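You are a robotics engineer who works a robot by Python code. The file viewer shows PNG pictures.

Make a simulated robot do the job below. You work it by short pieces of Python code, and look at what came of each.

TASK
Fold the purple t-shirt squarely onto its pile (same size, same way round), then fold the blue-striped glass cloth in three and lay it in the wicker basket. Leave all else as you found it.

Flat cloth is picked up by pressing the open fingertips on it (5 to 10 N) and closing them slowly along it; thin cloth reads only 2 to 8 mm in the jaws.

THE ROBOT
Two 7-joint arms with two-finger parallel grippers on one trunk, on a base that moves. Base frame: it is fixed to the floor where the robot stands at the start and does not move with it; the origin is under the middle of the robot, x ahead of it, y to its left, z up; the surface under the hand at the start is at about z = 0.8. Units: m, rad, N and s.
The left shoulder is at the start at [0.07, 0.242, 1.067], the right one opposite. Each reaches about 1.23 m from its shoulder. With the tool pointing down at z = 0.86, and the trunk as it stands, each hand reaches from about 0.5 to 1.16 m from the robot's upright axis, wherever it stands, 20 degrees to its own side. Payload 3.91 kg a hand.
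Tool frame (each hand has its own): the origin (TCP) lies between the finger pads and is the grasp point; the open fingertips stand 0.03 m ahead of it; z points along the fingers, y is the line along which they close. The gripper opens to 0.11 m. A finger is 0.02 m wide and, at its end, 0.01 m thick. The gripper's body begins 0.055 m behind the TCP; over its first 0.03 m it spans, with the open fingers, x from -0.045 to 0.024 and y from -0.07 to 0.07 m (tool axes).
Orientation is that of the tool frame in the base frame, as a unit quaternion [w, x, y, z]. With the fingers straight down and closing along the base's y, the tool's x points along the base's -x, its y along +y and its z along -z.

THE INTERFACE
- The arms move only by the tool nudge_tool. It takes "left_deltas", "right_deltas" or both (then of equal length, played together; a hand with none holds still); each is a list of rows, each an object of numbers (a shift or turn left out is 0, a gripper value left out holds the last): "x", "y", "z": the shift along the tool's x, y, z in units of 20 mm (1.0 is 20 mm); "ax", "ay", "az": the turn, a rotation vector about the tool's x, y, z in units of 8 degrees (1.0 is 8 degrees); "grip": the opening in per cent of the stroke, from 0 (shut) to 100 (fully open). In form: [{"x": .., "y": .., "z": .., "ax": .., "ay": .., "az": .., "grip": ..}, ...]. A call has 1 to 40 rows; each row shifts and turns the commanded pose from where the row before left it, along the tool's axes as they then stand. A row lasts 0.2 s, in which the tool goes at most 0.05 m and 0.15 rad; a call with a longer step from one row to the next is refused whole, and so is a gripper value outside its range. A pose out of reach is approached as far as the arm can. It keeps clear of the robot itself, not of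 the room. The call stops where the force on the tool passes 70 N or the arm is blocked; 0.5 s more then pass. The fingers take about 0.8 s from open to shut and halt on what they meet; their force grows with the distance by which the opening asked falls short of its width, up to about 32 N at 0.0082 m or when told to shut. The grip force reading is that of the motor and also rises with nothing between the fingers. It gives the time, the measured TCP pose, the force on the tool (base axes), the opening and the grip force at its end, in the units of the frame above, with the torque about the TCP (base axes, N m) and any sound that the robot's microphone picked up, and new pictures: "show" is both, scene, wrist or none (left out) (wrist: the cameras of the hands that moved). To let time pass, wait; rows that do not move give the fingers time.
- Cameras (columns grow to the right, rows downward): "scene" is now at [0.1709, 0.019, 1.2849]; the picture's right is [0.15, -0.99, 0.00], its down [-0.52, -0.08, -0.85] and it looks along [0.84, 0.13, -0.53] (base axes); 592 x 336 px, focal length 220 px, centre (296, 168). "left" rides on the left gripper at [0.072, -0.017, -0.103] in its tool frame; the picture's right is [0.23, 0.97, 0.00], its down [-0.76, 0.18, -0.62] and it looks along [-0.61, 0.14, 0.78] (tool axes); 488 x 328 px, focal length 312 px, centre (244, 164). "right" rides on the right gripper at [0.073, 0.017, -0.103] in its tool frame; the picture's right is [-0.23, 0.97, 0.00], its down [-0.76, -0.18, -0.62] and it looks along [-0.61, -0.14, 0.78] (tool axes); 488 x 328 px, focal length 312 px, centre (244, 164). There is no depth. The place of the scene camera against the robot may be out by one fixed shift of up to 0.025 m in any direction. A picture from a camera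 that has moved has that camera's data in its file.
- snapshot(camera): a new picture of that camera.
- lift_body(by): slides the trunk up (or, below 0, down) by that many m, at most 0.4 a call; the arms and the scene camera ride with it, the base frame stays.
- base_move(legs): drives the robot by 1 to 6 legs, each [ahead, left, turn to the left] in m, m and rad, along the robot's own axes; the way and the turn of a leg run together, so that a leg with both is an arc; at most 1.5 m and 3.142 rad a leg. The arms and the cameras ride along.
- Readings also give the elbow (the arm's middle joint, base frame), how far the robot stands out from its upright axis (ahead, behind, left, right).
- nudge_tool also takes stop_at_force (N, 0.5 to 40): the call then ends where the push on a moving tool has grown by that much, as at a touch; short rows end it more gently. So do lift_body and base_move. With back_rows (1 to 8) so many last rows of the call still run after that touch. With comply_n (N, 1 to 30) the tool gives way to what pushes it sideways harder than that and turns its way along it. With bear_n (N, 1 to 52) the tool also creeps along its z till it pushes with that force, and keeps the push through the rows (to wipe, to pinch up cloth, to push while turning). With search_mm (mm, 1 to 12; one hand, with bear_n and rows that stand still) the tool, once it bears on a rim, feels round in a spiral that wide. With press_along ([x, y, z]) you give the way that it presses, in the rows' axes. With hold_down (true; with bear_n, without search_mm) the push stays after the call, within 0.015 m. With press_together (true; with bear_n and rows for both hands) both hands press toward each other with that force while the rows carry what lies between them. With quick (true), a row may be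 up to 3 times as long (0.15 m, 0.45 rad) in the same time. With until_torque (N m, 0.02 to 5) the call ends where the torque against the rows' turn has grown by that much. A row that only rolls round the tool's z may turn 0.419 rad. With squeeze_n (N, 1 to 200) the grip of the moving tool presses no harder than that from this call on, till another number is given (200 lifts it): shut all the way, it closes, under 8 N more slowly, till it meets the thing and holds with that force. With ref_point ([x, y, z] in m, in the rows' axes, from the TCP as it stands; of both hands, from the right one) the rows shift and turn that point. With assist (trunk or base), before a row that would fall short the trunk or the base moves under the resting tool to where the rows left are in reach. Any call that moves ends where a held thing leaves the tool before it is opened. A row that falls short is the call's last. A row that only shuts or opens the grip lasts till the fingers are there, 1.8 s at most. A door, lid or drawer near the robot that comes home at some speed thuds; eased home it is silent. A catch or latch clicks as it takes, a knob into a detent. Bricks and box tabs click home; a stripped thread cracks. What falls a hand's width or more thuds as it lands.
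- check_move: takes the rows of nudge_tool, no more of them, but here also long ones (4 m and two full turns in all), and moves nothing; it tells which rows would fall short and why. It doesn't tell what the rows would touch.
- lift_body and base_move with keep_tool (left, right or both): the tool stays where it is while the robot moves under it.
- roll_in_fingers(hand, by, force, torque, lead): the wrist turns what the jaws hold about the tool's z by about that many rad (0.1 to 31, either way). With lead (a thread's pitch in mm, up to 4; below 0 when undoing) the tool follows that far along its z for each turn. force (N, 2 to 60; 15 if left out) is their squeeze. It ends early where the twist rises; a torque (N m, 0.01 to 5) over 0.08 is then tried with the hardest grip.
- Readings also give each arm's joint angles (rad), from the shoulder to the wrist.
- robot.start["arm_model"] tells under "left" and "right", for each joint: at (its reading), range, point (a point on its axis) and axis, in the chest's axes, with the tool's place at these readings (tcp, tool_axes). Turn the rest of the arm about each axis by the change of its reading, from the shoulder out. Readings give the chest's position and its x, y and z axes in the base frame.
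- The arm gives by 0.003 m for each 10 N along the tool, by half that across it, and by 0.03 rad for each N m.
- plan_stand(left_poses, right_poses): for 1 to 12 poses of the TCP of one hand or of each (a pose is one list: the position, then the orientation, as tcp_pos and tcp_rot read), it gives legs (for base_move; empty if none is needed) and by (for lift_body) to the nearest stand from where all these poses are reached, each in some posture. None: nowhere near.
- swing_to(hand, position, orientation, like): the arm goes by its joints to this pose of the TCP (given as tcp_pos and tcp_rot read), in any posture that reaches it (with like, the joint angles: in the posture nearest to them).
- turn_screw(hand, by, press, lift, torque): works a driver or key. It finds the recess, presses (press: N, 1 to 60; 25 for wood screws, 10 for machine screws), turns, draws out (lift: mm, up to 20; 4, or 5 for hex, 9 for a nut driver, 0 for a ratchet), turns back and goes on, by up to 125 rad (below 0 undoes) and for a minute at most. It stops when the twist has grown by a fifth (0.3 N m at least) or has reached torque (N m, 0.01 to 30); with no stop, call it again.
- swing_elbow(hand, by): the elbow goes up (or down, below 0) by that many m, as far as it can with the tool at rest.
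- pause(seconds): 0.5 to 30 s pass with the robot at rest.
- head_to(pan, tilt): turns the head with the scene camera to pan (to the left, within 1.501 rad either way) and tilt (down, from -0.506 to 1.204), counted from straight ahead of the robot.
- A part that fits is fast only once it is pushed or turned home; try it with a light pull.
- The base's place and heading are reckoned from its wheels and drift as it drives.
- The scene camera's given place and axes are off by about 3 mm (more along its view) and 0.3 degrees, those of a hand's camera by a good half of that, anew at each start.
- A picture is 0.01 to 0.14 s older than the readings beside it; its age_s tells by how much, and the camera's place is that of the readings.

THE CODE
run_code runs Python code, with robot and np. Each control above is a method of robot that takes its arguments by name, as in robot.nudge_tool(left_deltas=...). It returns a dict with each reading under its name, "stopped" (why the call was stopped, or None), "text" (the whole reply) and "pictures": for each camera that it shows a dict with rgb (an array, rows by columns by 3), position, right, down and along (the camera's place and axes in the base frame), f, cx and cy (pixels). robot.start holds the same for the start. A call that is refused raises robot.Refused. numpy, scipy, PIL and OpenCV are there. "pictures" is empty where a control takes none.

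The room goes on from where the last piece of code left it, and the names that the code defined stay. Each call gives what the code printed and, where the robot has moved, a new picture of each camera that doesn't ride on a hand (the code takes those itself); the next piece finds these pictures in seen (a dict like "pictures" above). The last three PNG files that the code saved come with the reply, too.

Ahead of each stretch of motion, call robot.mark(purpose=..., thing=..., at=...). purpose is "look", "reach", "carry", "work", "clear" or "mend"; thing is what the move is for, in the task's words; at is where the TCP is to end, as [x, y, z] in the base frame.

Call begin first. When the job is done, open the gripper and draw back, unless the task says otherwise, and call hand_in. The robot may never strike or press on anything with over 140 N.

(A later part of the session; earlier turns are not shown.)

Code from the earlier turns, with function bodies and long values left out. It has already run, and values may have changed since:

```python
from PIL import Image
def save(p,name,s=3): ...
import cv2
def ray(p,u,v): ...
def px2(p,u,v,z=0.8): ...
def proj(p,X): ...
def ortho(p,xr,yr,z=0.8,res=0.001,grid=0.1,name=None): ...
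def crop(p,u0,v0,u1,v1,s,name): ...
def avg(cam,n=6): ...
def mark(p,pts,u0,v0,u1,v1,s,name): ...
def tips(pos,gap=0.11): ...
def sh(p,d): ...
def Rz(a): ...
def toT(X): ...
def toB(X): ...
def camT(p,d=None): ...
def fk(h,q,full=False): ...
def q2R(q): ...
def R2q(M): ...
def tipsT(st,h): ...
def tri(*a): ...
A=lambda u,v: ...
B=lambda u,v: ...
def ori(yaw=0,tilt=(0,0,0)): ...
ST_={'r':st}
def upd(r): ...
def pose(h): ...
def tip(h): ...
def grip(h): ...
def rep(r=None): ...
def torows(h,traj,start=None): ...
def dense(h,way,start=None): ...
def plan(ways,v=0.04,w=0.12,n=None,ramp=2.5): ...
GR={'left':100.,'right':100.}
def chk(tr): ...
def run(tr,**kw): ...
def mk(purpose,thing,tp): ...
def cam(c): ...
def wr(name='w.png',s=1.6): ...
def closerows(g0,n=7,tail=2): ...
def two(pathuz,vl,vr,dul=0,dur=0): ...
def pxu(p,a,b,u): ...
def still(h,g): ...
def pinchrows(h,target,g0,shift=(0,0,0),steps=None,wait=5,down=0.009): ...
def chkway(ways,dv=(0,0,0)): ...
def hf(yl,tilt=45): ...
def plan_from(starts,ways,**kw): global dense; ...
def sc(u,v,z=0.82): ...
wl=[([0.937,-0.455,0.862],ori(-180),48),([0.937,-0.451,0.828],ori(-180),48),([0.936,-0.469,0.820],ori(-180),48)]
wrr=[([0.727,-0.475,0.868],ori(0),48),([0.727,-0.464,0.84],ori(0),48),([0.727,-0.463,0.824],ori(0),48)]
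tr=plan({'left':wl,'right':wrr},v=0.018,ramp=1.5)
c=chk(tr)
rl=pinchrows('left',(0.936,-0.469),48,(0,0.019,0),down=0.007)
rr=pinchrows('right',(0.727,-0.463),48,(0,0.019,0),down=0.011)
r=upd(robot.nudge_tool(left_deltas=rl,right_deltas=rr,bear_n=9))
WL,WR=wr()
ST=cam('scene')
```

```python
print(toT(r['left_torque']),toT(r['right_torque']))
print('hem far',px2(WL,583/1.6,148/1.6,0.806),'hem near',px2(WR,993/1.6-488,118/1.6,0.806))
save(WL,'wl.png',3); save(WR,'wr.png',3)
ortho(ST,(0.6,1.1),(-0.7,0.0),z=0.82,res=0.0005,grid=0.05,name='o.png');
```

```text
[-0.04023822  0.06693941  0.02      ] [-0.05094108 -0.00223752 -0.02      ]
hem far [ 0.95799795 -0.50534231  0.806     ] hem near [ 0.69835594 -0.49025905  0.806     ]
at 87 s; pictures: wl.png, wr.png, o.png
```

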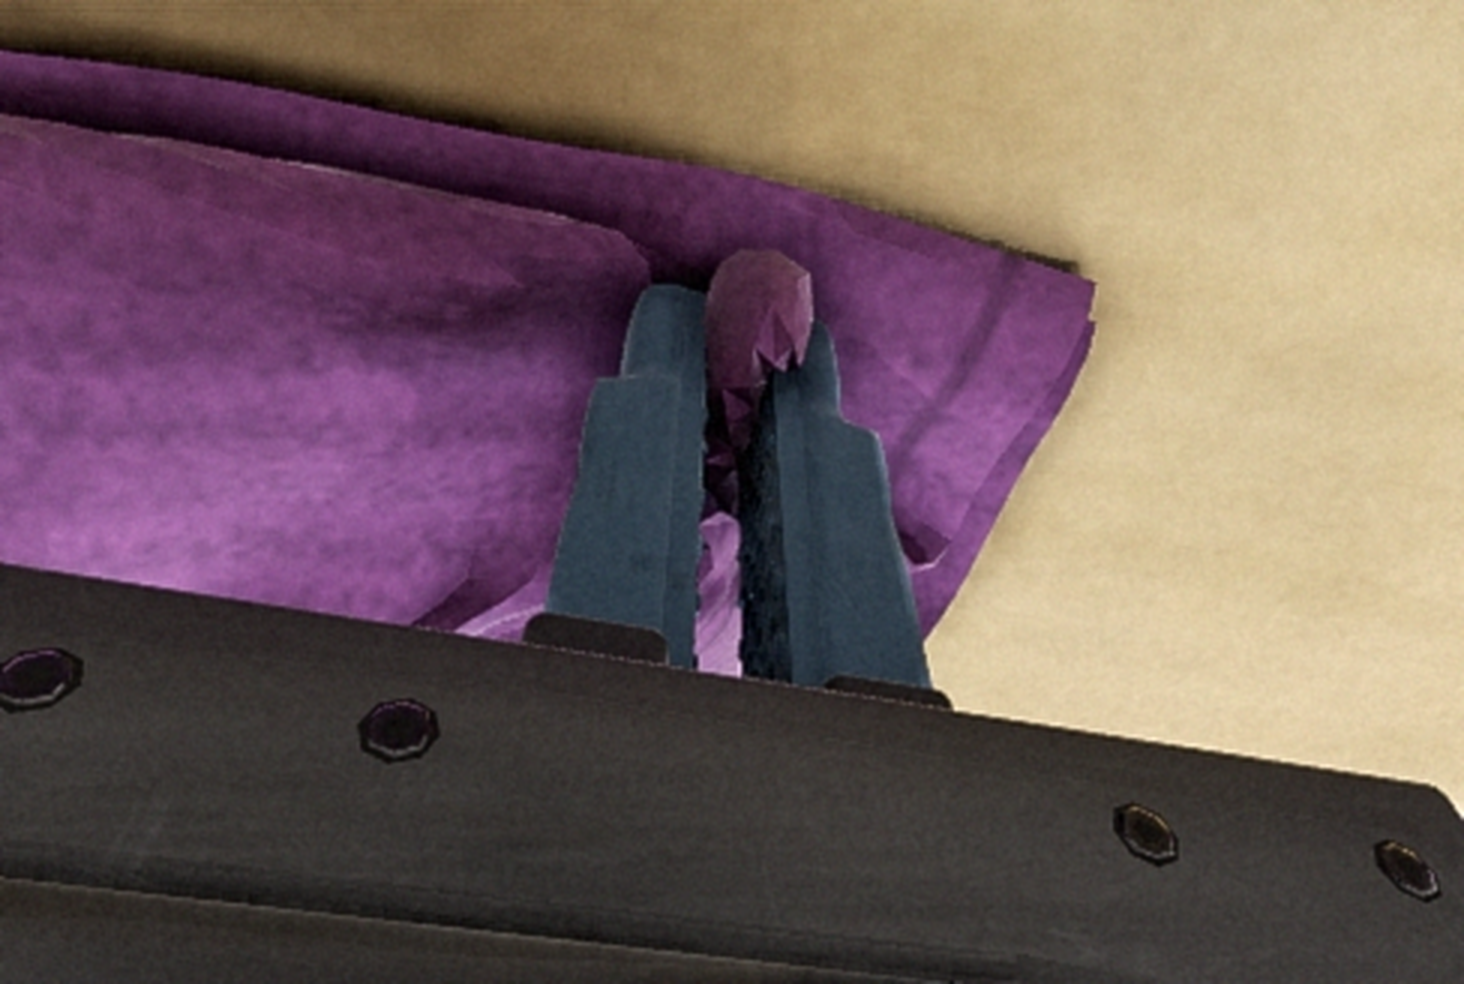

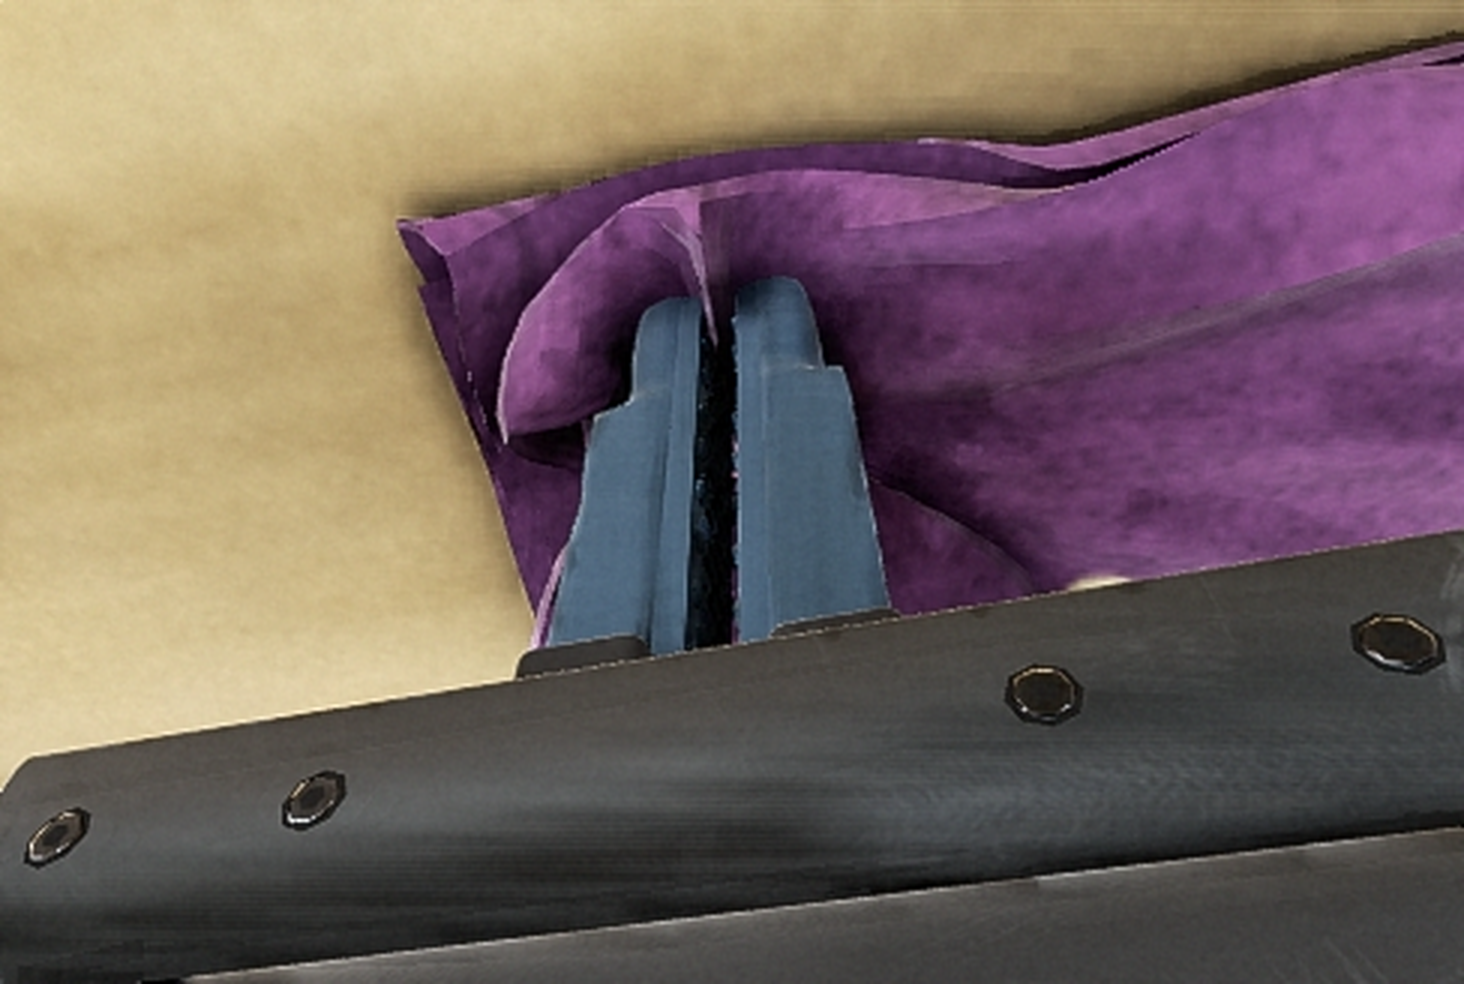

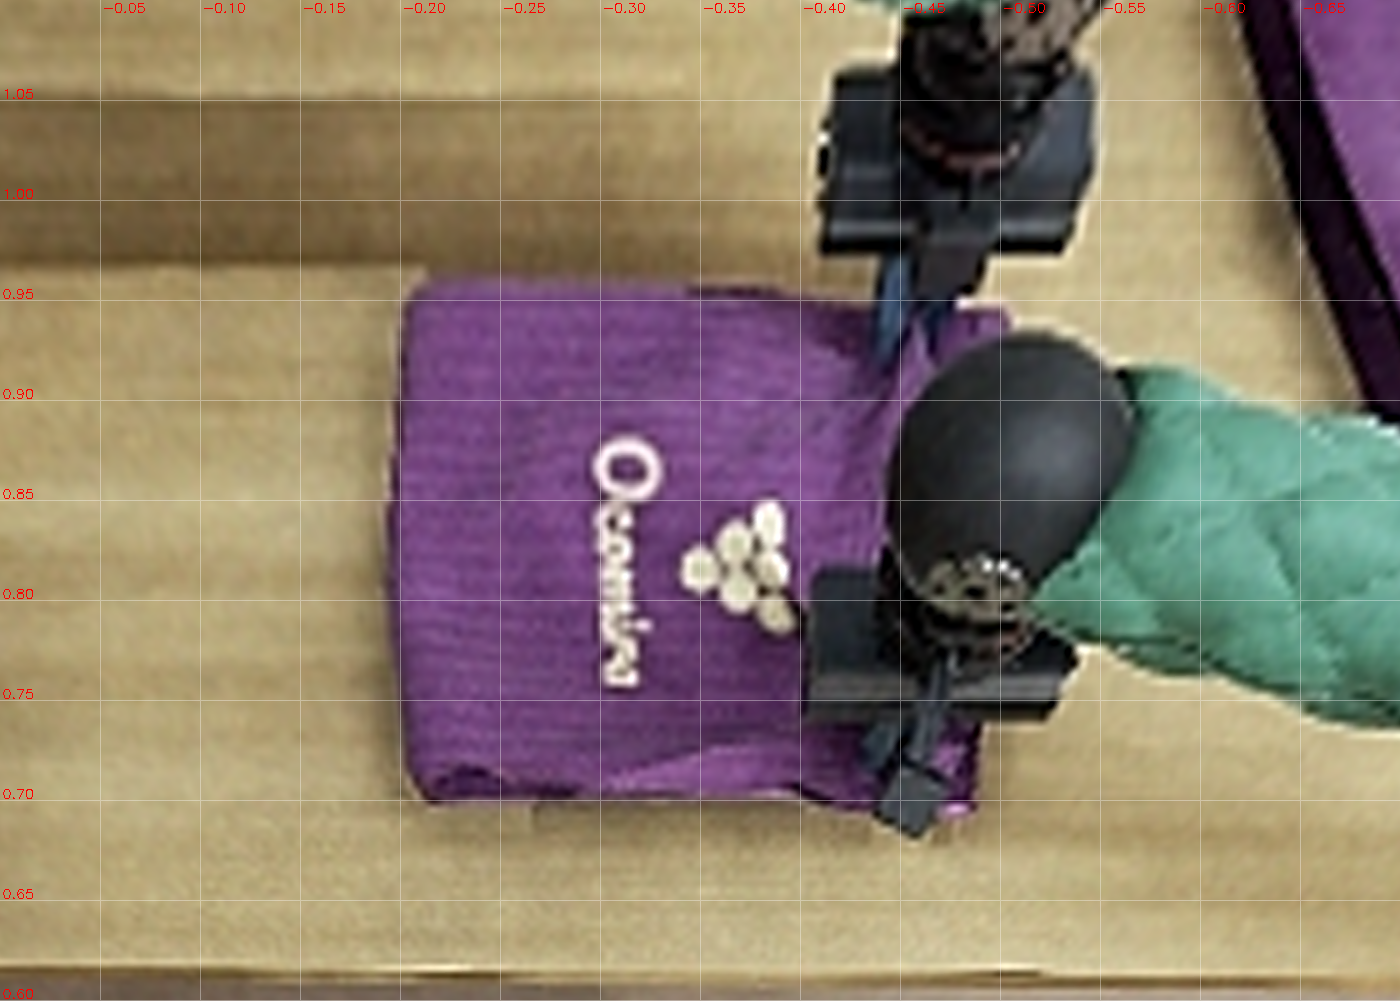

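```python
GR.update(left=8,right=6)
wl=[([0.936,-0.459,0.8125],ori(-180),20),([0.936,-0.475,0.814],ori(-180,(1,0,0)),49),([0.936,-0.482,0.812],ori(-180,(6,0,0)),62)]
wrr=[([0.727,-0.454,0.8125],ori(0),20),([0.726,-0.473,0.814],ori(0,(1,0,0)),52),([0.725,-0.483,0.812],ori(0,(6,0,0)),67)]
tr=plan({'left':wl,'right':wrr},v=0.008,w=0.07,ramp=1)
for h in tr: tr[h][0]=(tr[h][0][0],tr[h][0][1],max(13,tr[h][0][2]))
print(len(tr['left']),[round(x[2]) for x in tr['left']],chk(tr))
mk('mend','purple t-shirt',[0.936,-0.482,0.805])
r=run(tr)
WL,WR=wr()
```

```text
6 [13, 22, 34, 46, 57, 62] every row is in reach
t 89.1 stopped: None
  left tip [ 0.9355 -0.4814  0.809 ] z [ 0.    0.11 -0.99] y [ 0.   -0.99 -0.11] F [-0.4  1.4  2.3] gap 0.0676 0.1 q [ 1.39  0.02 -2.    1.44  1.41 -1.23 -1.64] elb [ 0.85 -0.06  1.26]
  right tip [ 0.7245 -0.4832  0.8087] z [-0.    0.11 -0.99] y [-0.    0.99  0.11] F [ 0.1 -0.2  0.2] gap 0.0733 0.1 q [ 0.57  0.99 -1.24  2.25  0.87 -1.38  1.2 ] elb [ 0.51 -0.95  1.1 ]
  > left joints allow a turn about the tool's z of: [1.222, -5.236]
  > right joints allow a turn about the tool's z of: [2.618, -4.712]
at 89 s; pictures: scene, w.png
```

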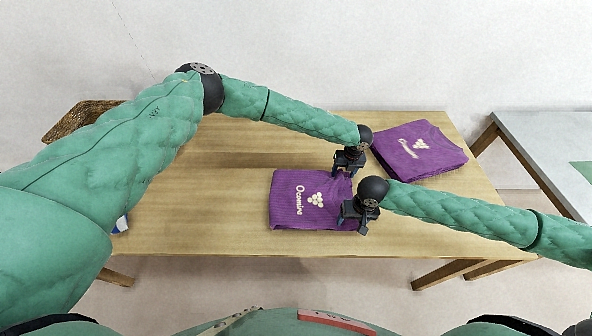

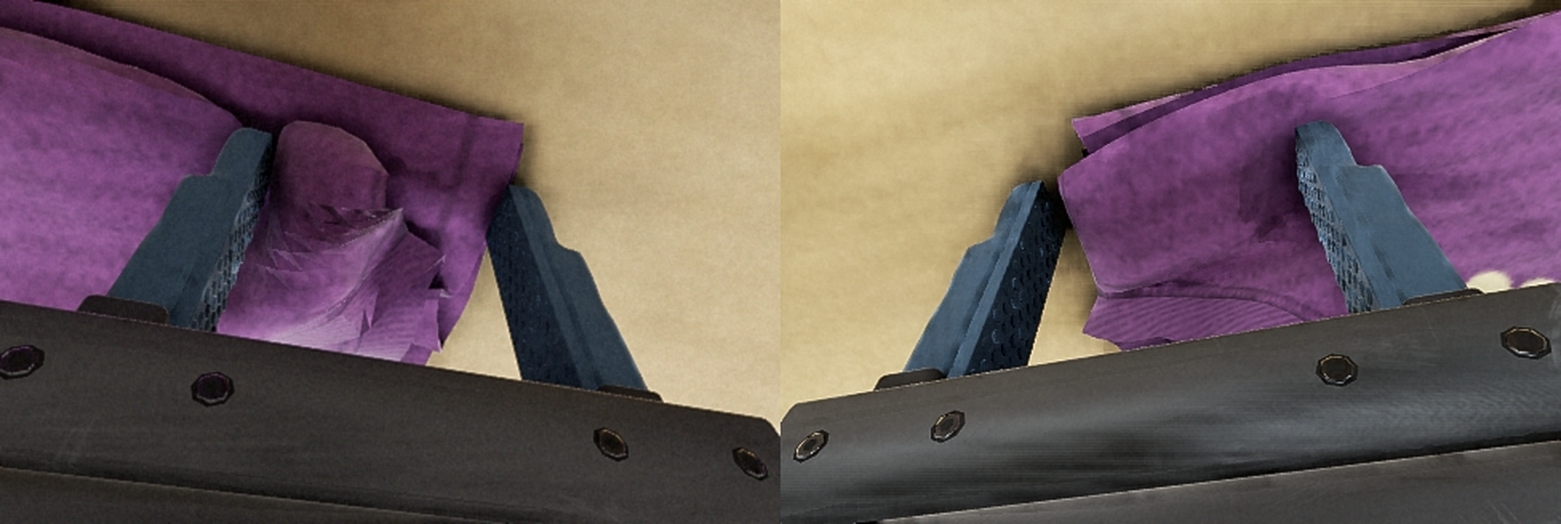

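```python
print(toT(r['left_torque']),toT(r['right_torque']))
rows=[{}]*5
r=upd(robot.nudge_tool(left_deltas=rows,right_deltas=rows,bear_n=8)); rep()
print(toT(r['left_torque']),toT(r['right_torque']))
WL,WR=wr()
```

```text
[-0.0722349  -0.00906199 -0.02      ] [0.0836463  0.01741543 0.        ]
t 90.3 stopped: None
  left tip [ 0.9353 -0.4809  0.8078] z [ 0.    0.1  -0.99] y [ 0.   -0.99 -0.1 ] F [-0.4  0.4  8.4] gap 0.0676 0.0 q [ 1.39  0.02 -2.    1.44  1.41 -1.22 -1.65] elb [ 0.85 -0.06  1.25]
  right tip [ 0.7245 -0.4825  0.8048] z [-0.    0.1  -0.99] y [-0.    0.99  0.1 ] F [-0.7  0.2  9. ] gap 0.0733 0.1 q [ 0.57  0.99 -1.24  2.24  0.87 -1.38  1.2 ] elb [ 0.51 -0.95  1.1 ]
  > left joints allow a turn about the tool's z of: [1.222, -5.236]
  > right joints allow a turn about the tool's z of: [2.793, -4.712]
[-0.22505813 -0.01577456 -0.03      ] [-0.14141184  0.00164087  0.01      ]
at 90 s; pictures: scene, w.png
```

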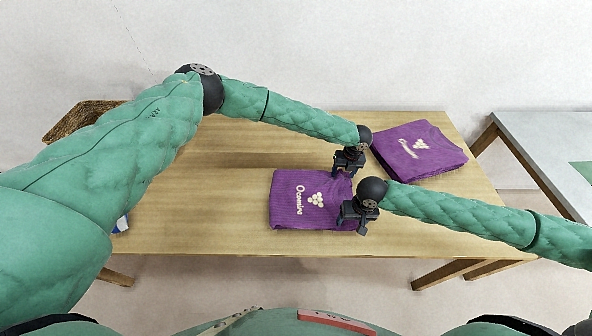

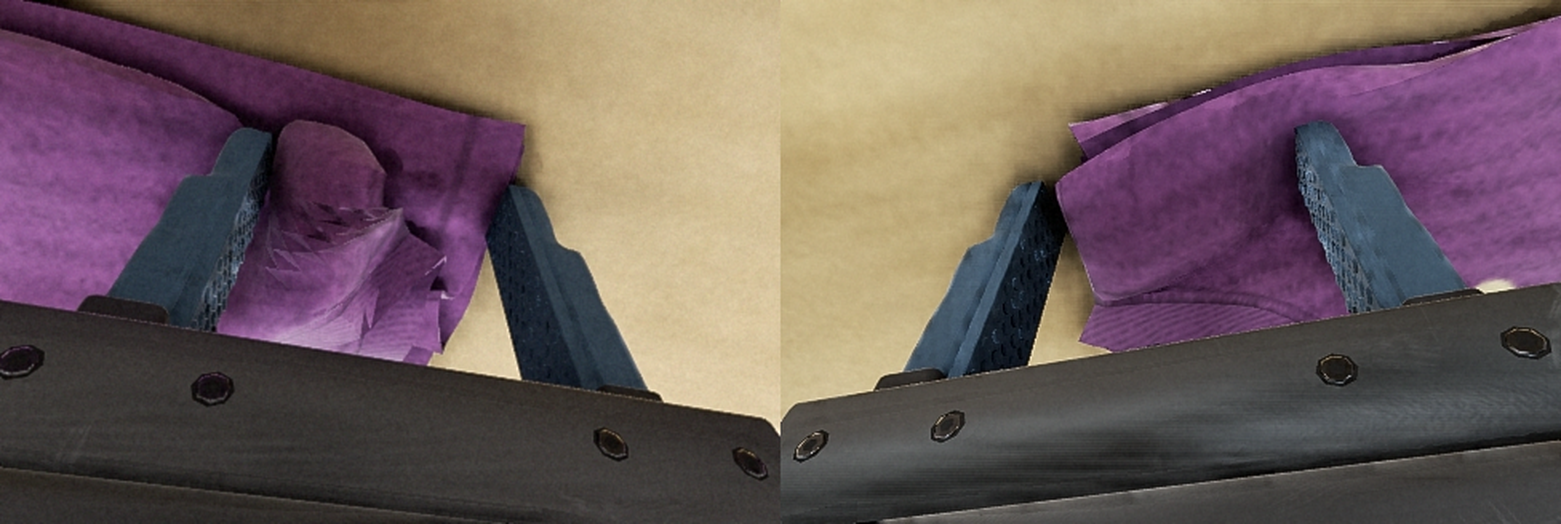

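```python
def scoop(h,g0,yaw,t0,t1,dz,dirv,n=8,gend=9,axis=(1,0,0)):
    tp=tip(h); gs=list(np.linspace(g0,13,n+1)[1:])+[0]; out=[]
    for g in gs:
        f=(g0-max(g,gend))/(g0-gend)
        out.append((tp+np.array(dirv)*f*(g0-gend)*0.0011/2+[0,0,dz*f*f],ori(yaw,np.array(axis)*(t0+(t1-t0)*f**1.3)),g))
    return torows(h,out)+[{'grip':0}]
rl=scoop('left',62,-180,6,11,0.0005,(0,1,0)); rr=scoop('right',67,0,6,13,0.002,(0,1,0))
r=upd(robot.nudge_tool(left_deltas=rl,right_deltas=rr,bear_n=8)); GR.update(left=0,right=0); rep()
WL,WR=wr(); ST=cam('scene'); crop(ST,255,155,375,240,12,'c.png')
```

```text
t 92.7 stopped: None
  left tip [ 0.9359 -0.4515  0.8067] z [-0.    0.2  -0.98] y [-0.   -0.98 -0.2 ] F [-0.3 -2.   6.2] gap 0.011 32.4 q [ 1.4   0.03 -2.03  1.45  1.42 -1.29 -1.65] elb [ 0.85 -0.05  1.26]
  right tip [ 0.725  -0.4514  0.8066] z [ 0.01  0.23 -0.97] y [-0.    0.97  0.23] F [ 1.6 -2.   6.2] gap 0.011 31.9 q [ 0.54  0.97 -1.22  2.24  0.89 -1.27  1.18] elb [ 0.51 -0.95  1.09]
  > left joints allow a turn about the tool's z of: [1.222, -5.411]
  > right joints allow a turn about the tool's z of: [2.793, -4.712]
at 93 s; pictures: scene, w.png, c.png
```

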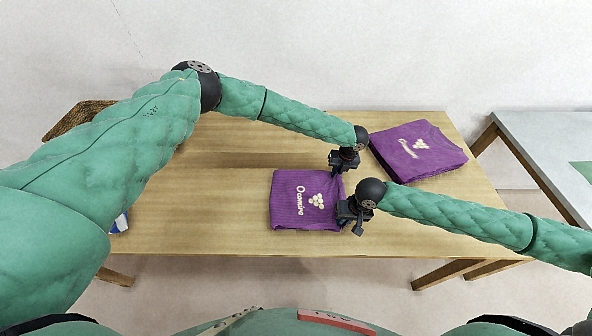

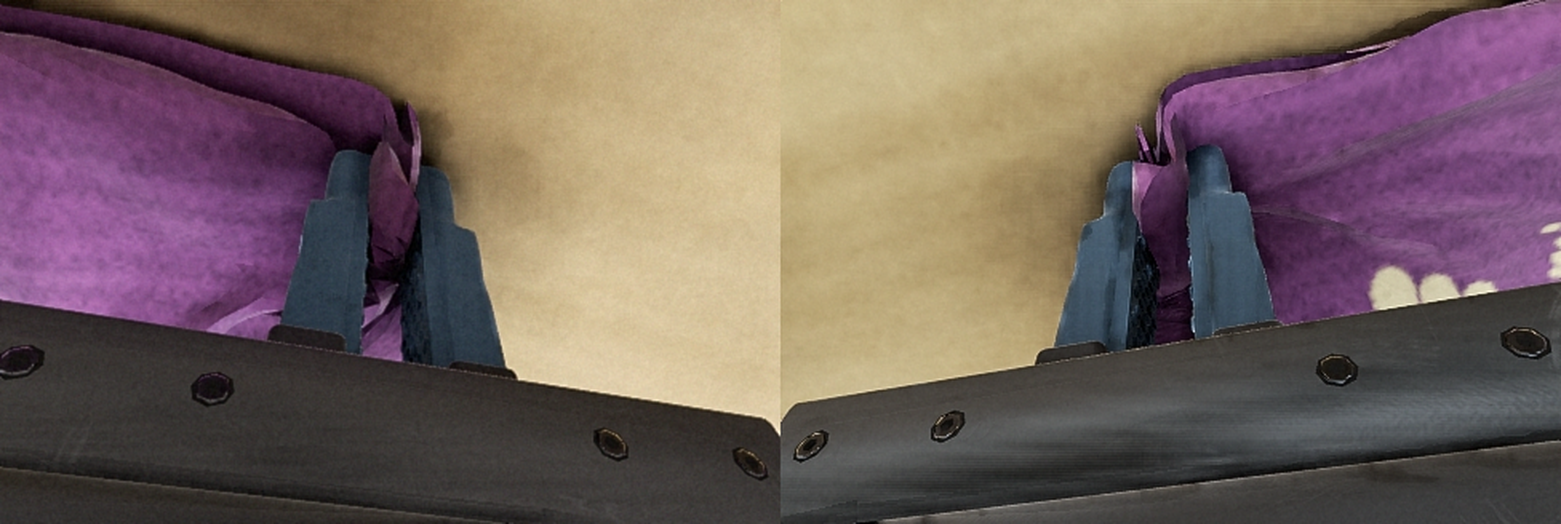

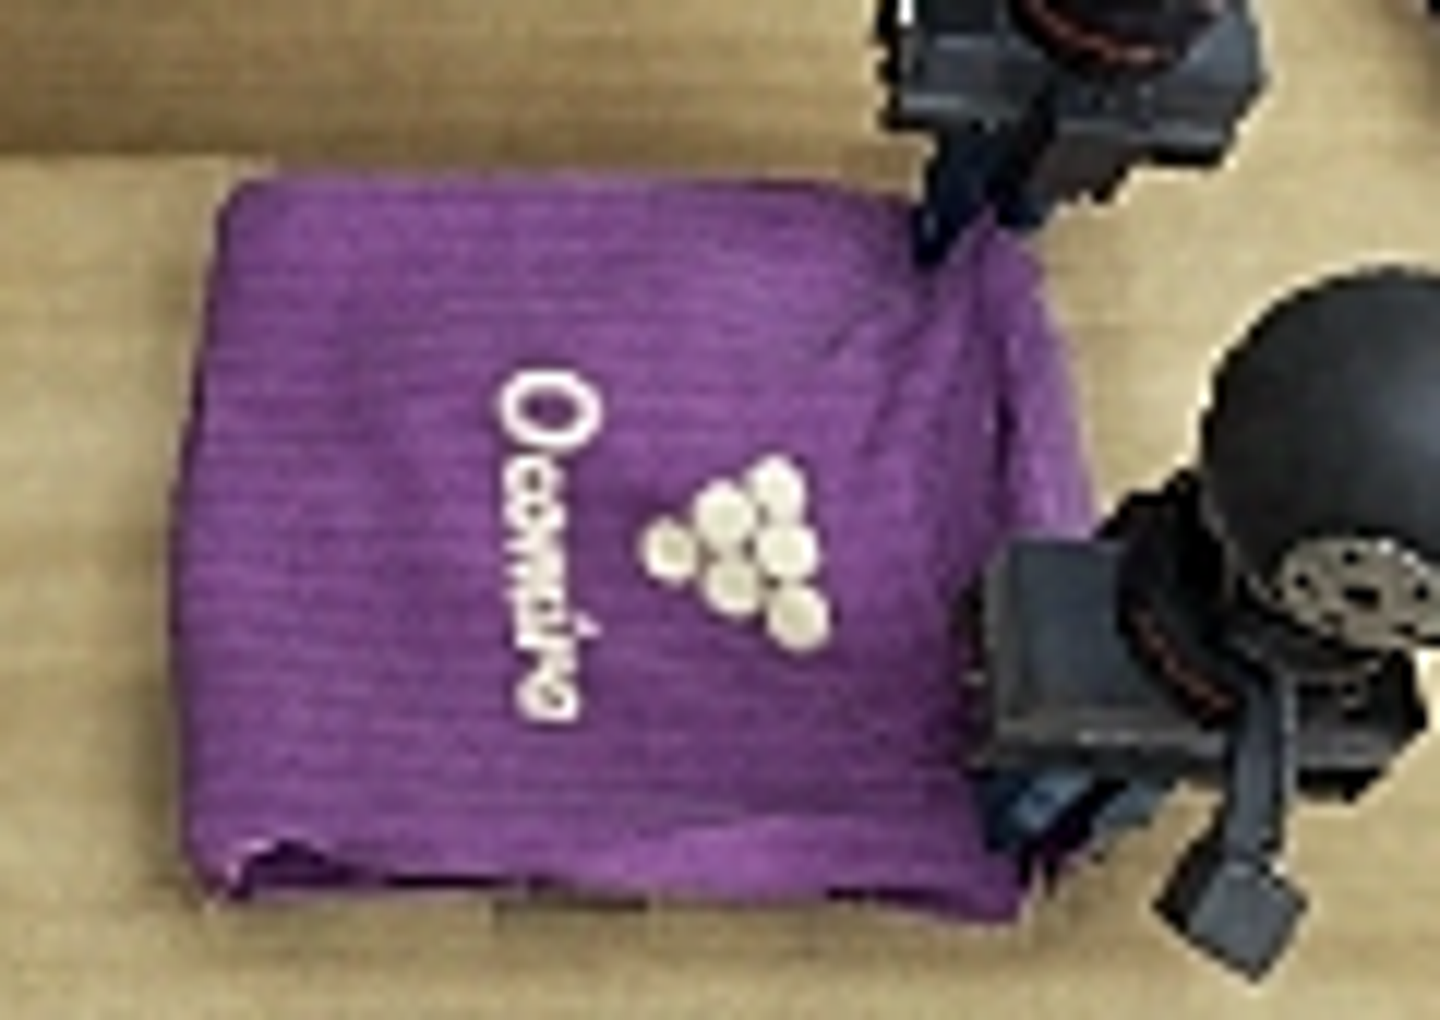

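```python
def pair(c,z,yaw,t,hl=0.107,hr=0.105):
    "c: centre (u,v); yaw deg of the packet; t: lean toward the direction of travel"
    n=np.array([np.cos(np.radians(yaw)),np.sin(np.radians(yaw)),0]); c=np.array([c[0],c[1],z])
    return (c+n*hl,ori(-180+yaw,n*t),None),(c-n*hr,ori(yaw,n*t),None)
def pairs(lst,**k):
    w=[pair(*x,**k) for x in lst]; return {'left':[a for a,b in w],'right':[b for a,b in w]}
W=pairs([((0.83,-0.43),0.86,0,12),((0.83,-0.34),0.97,0,9),((0.84,-0.24),1.09,2,5),((0.985,-0.13),1.165,19.5,4)])
tr=plan(W,v=0.03,ramp=3)
c=chk(tr); print(len(tr['left']),c)
W2=pairs([((0.985,-0.63),1.165,19.5,4),((1.084,-0.898),0.88,19.5,25)])
print(chkway(W2,(0,-0.5,0)))
if 'every' in c:
    mk('carry','purple t-shirt',[1.185,-0.862,0.875])
    r=run(tr)
    WL,WR=wr(); ST=cam('scene'); save(ST,'scene.png',3)
```

```text
23 every row is in reach
every row is in reach
t 98.5 stopped: None
  left tip [ 1.085  -0.0947  1.1634] z [-0.01  0.07 -1.  ] y [ 0.33 -0.94 -0.07] F [-0.3  0.1 -1. ] gap 0.011 31.8 q [ 1.81  0.67 -1.86  1.67  1.7  -1.48 -1.84] elb [0.76 0.27 1.46]
  right tip [ 0.8887 -0.1636  1.1611] z [-0.03  0.06 -1.  ] y [-0.33  0.94  0.07] F [ 0.4 -0.1 -0.9] gap 0.0103 31.6 q [ 1.39  0.34 -1.34  1.94  1.49 -1.72  1.23] elb [ 0.84 -0.67  1.28]
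  > left joints allow a turn about the tool's z of: [1.047, -4.887]
  > right joints allow a turn about the tool's z of: [1.745, -4.189]
at 99 s; pictures: scene, w.png, scene.png
```

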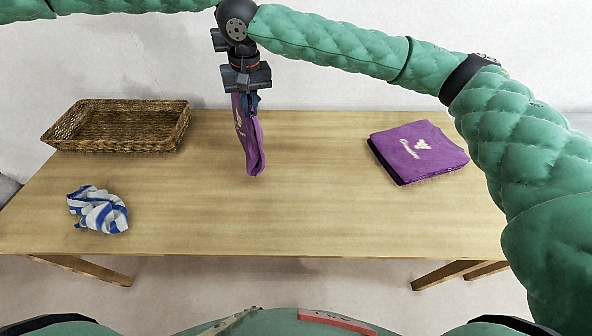

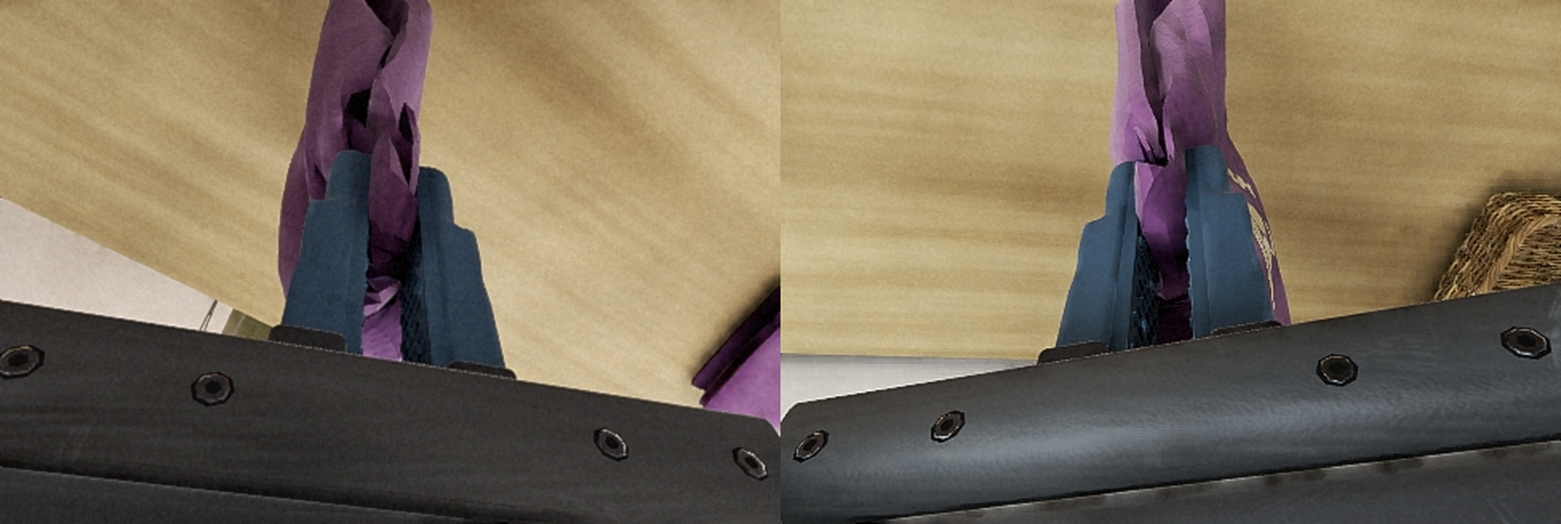

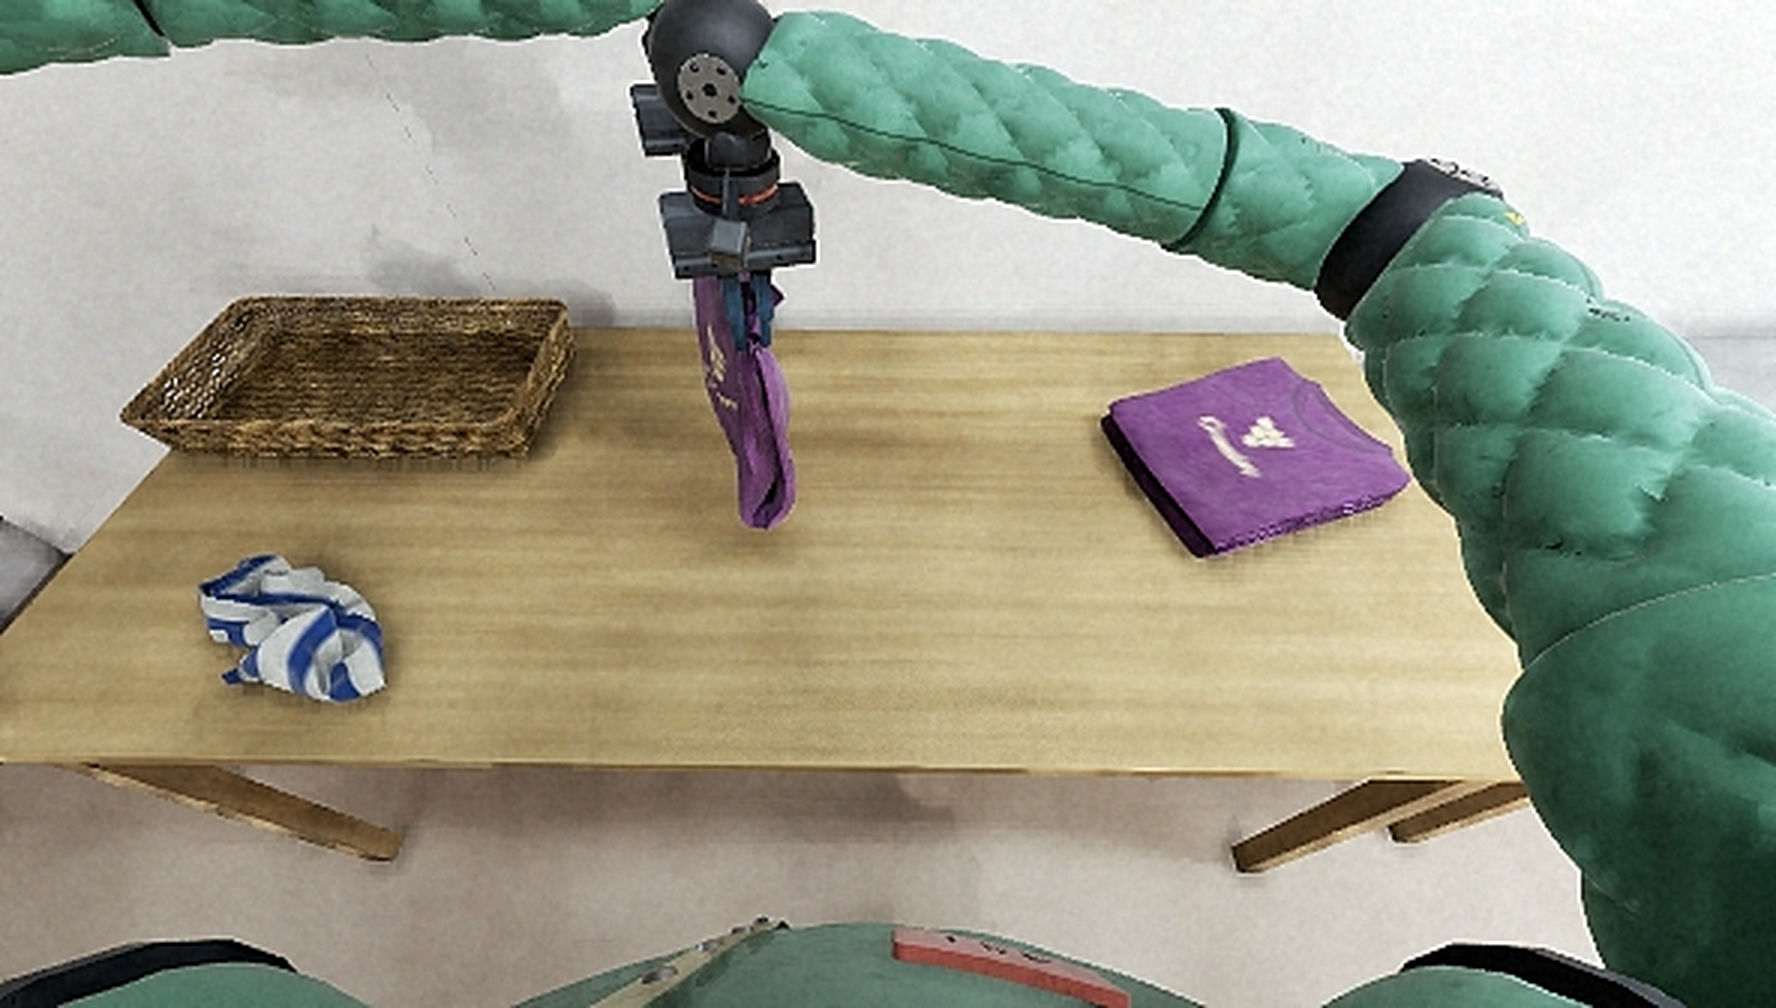

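```python
robot.mark(purpose='look',thing='way to the pile',at=[float(x) for x in ST_['r']['left_tcp_pos']])
r=upd(robot.head_to(pan=-1.3,tilt=0.9)); SR=cam('scene')
im=np.array(Image.fromarray(SR['rgb']).resize((592*3,336*3),Image.LANCZOS))
for u in (0.0,0.25,0.5):
    for v in (-0.6,-0.8,-1.0,-1.2):
        a,b=proj(SR,[u,v,0]); cv2.circle(im,(int(a*3),int(b*3)),5,(255,0,0),-1); cv2.putText(im,'%.2f,%.1f'%(u,v),(int(a*3)+5,int(b*3)),0,0.5,(255,0,0),1)
Image.fromarray(im).save('scene.png')
```

```text
at 101 s; pictures: scene, scene.png
```

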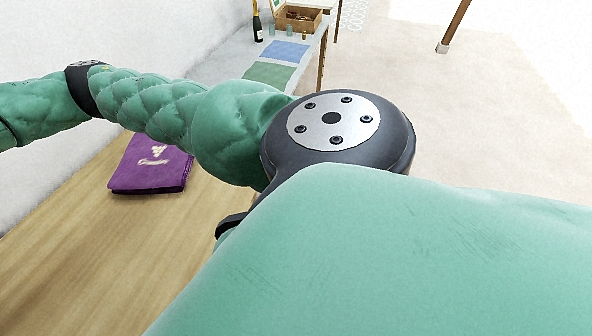

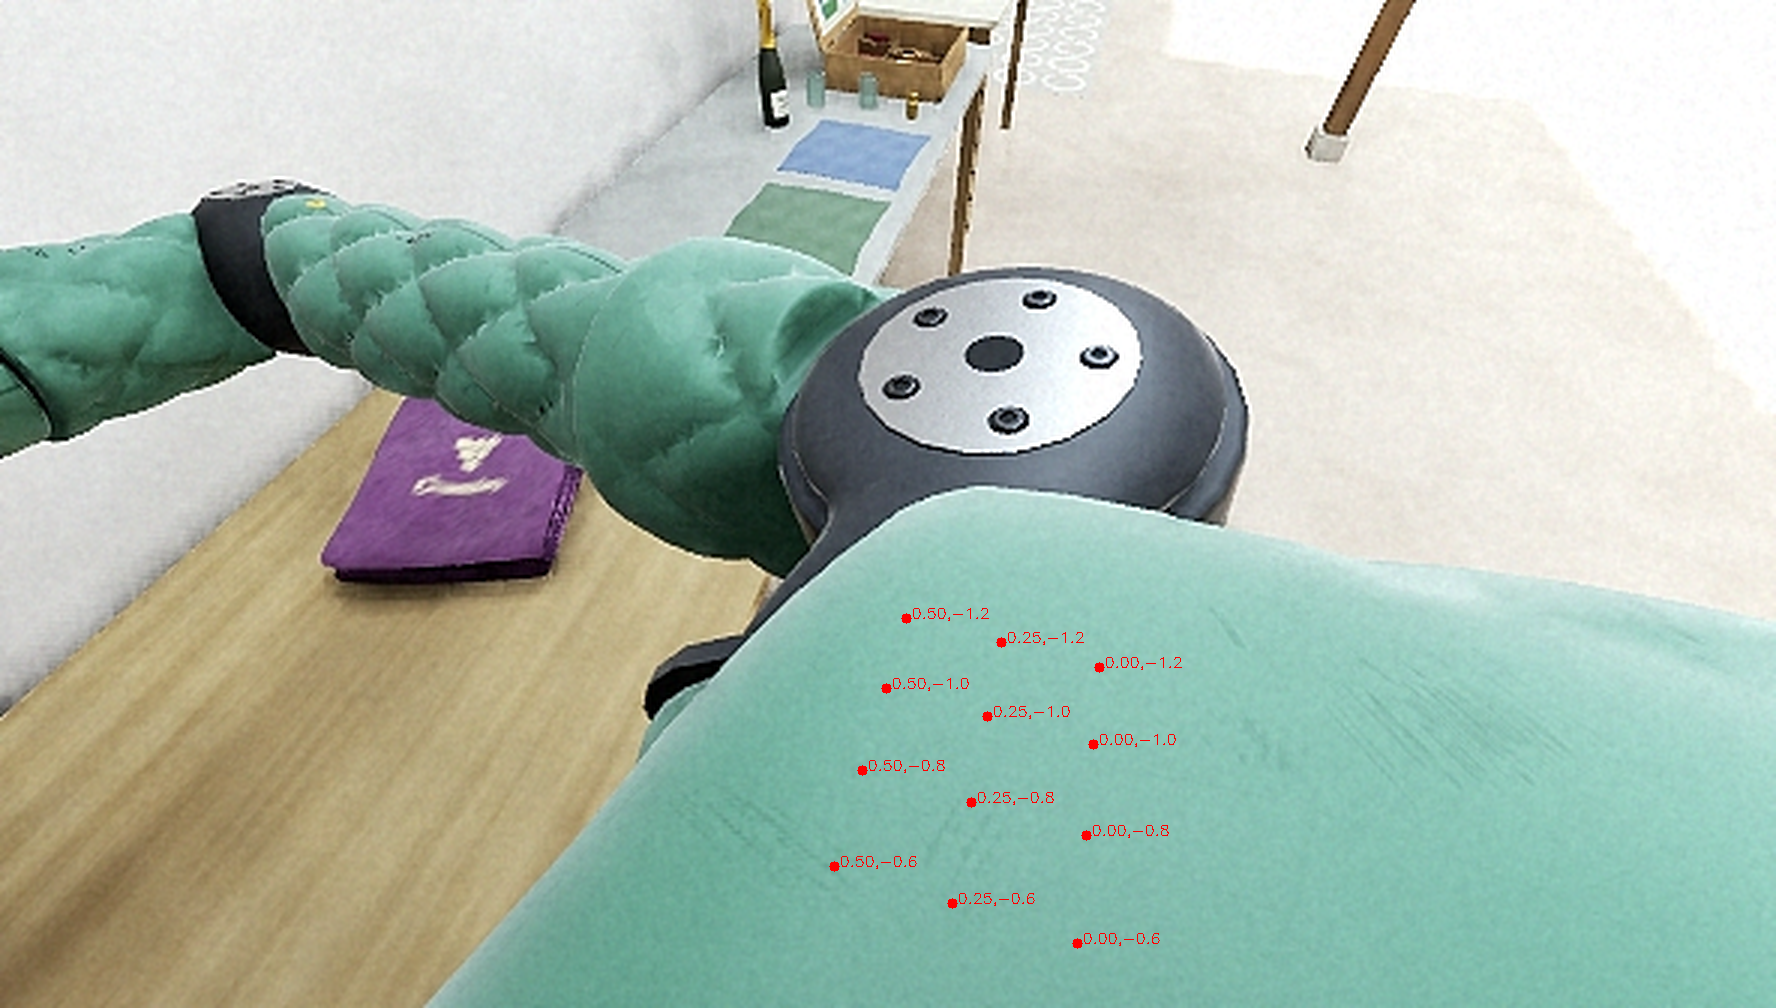

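```python
mk('carry','purple t-shirt',[1.085,-0.585,1.163])
r=upd(robot.head_to(pan=0.0,tilt=0.9))
r=upd(robot.base_move(legs=[[0.0,-0.49,0.0]])); rep(); print(r['robot x, y, heading'],toT([*r['robot x, y, heading'][:2],0]))
WL,WR=wr(); ST=cam('scene'); save(ST,'scene.png',3)
ortho(ST,(0.8,1.35),(-1.1,-0.5),z=0.857,res=0.0005,grid=0.05,name='o.png');
```

```text
t 106.0 stopped: None
  left tip [ 1.0884 -0.5869  1.1633] z [-0.02  0.06 -1.  ] y [ 0.33 -0.94 -0.07] F [-0.1  0.7 -0.8] gap 0.011 31.8 q [ 1.8   0.67 -1.85  1.67  1.7  -1.48 -1.84] elb [ 0.76 -0.22  1.46]
  right tip [ 0.8914 -0.6564  1.1612] z [-0.03  0.06 -1.  ] y [-0.33  0.94  0.07] F [ 0.4  0.6 -1.1] gap 0.0103 30.9 q [ 1.39  0.34 -1.34  1.94  1.49 -1.72  1.23] elb [ 0.84 -1.16  1.28]
[0.3729, -0.728, 0.153] [ 0.25720576 -0.7764558   0.        ]
at 107 s; pictures: scene, w.png, scene.png, o.png
```

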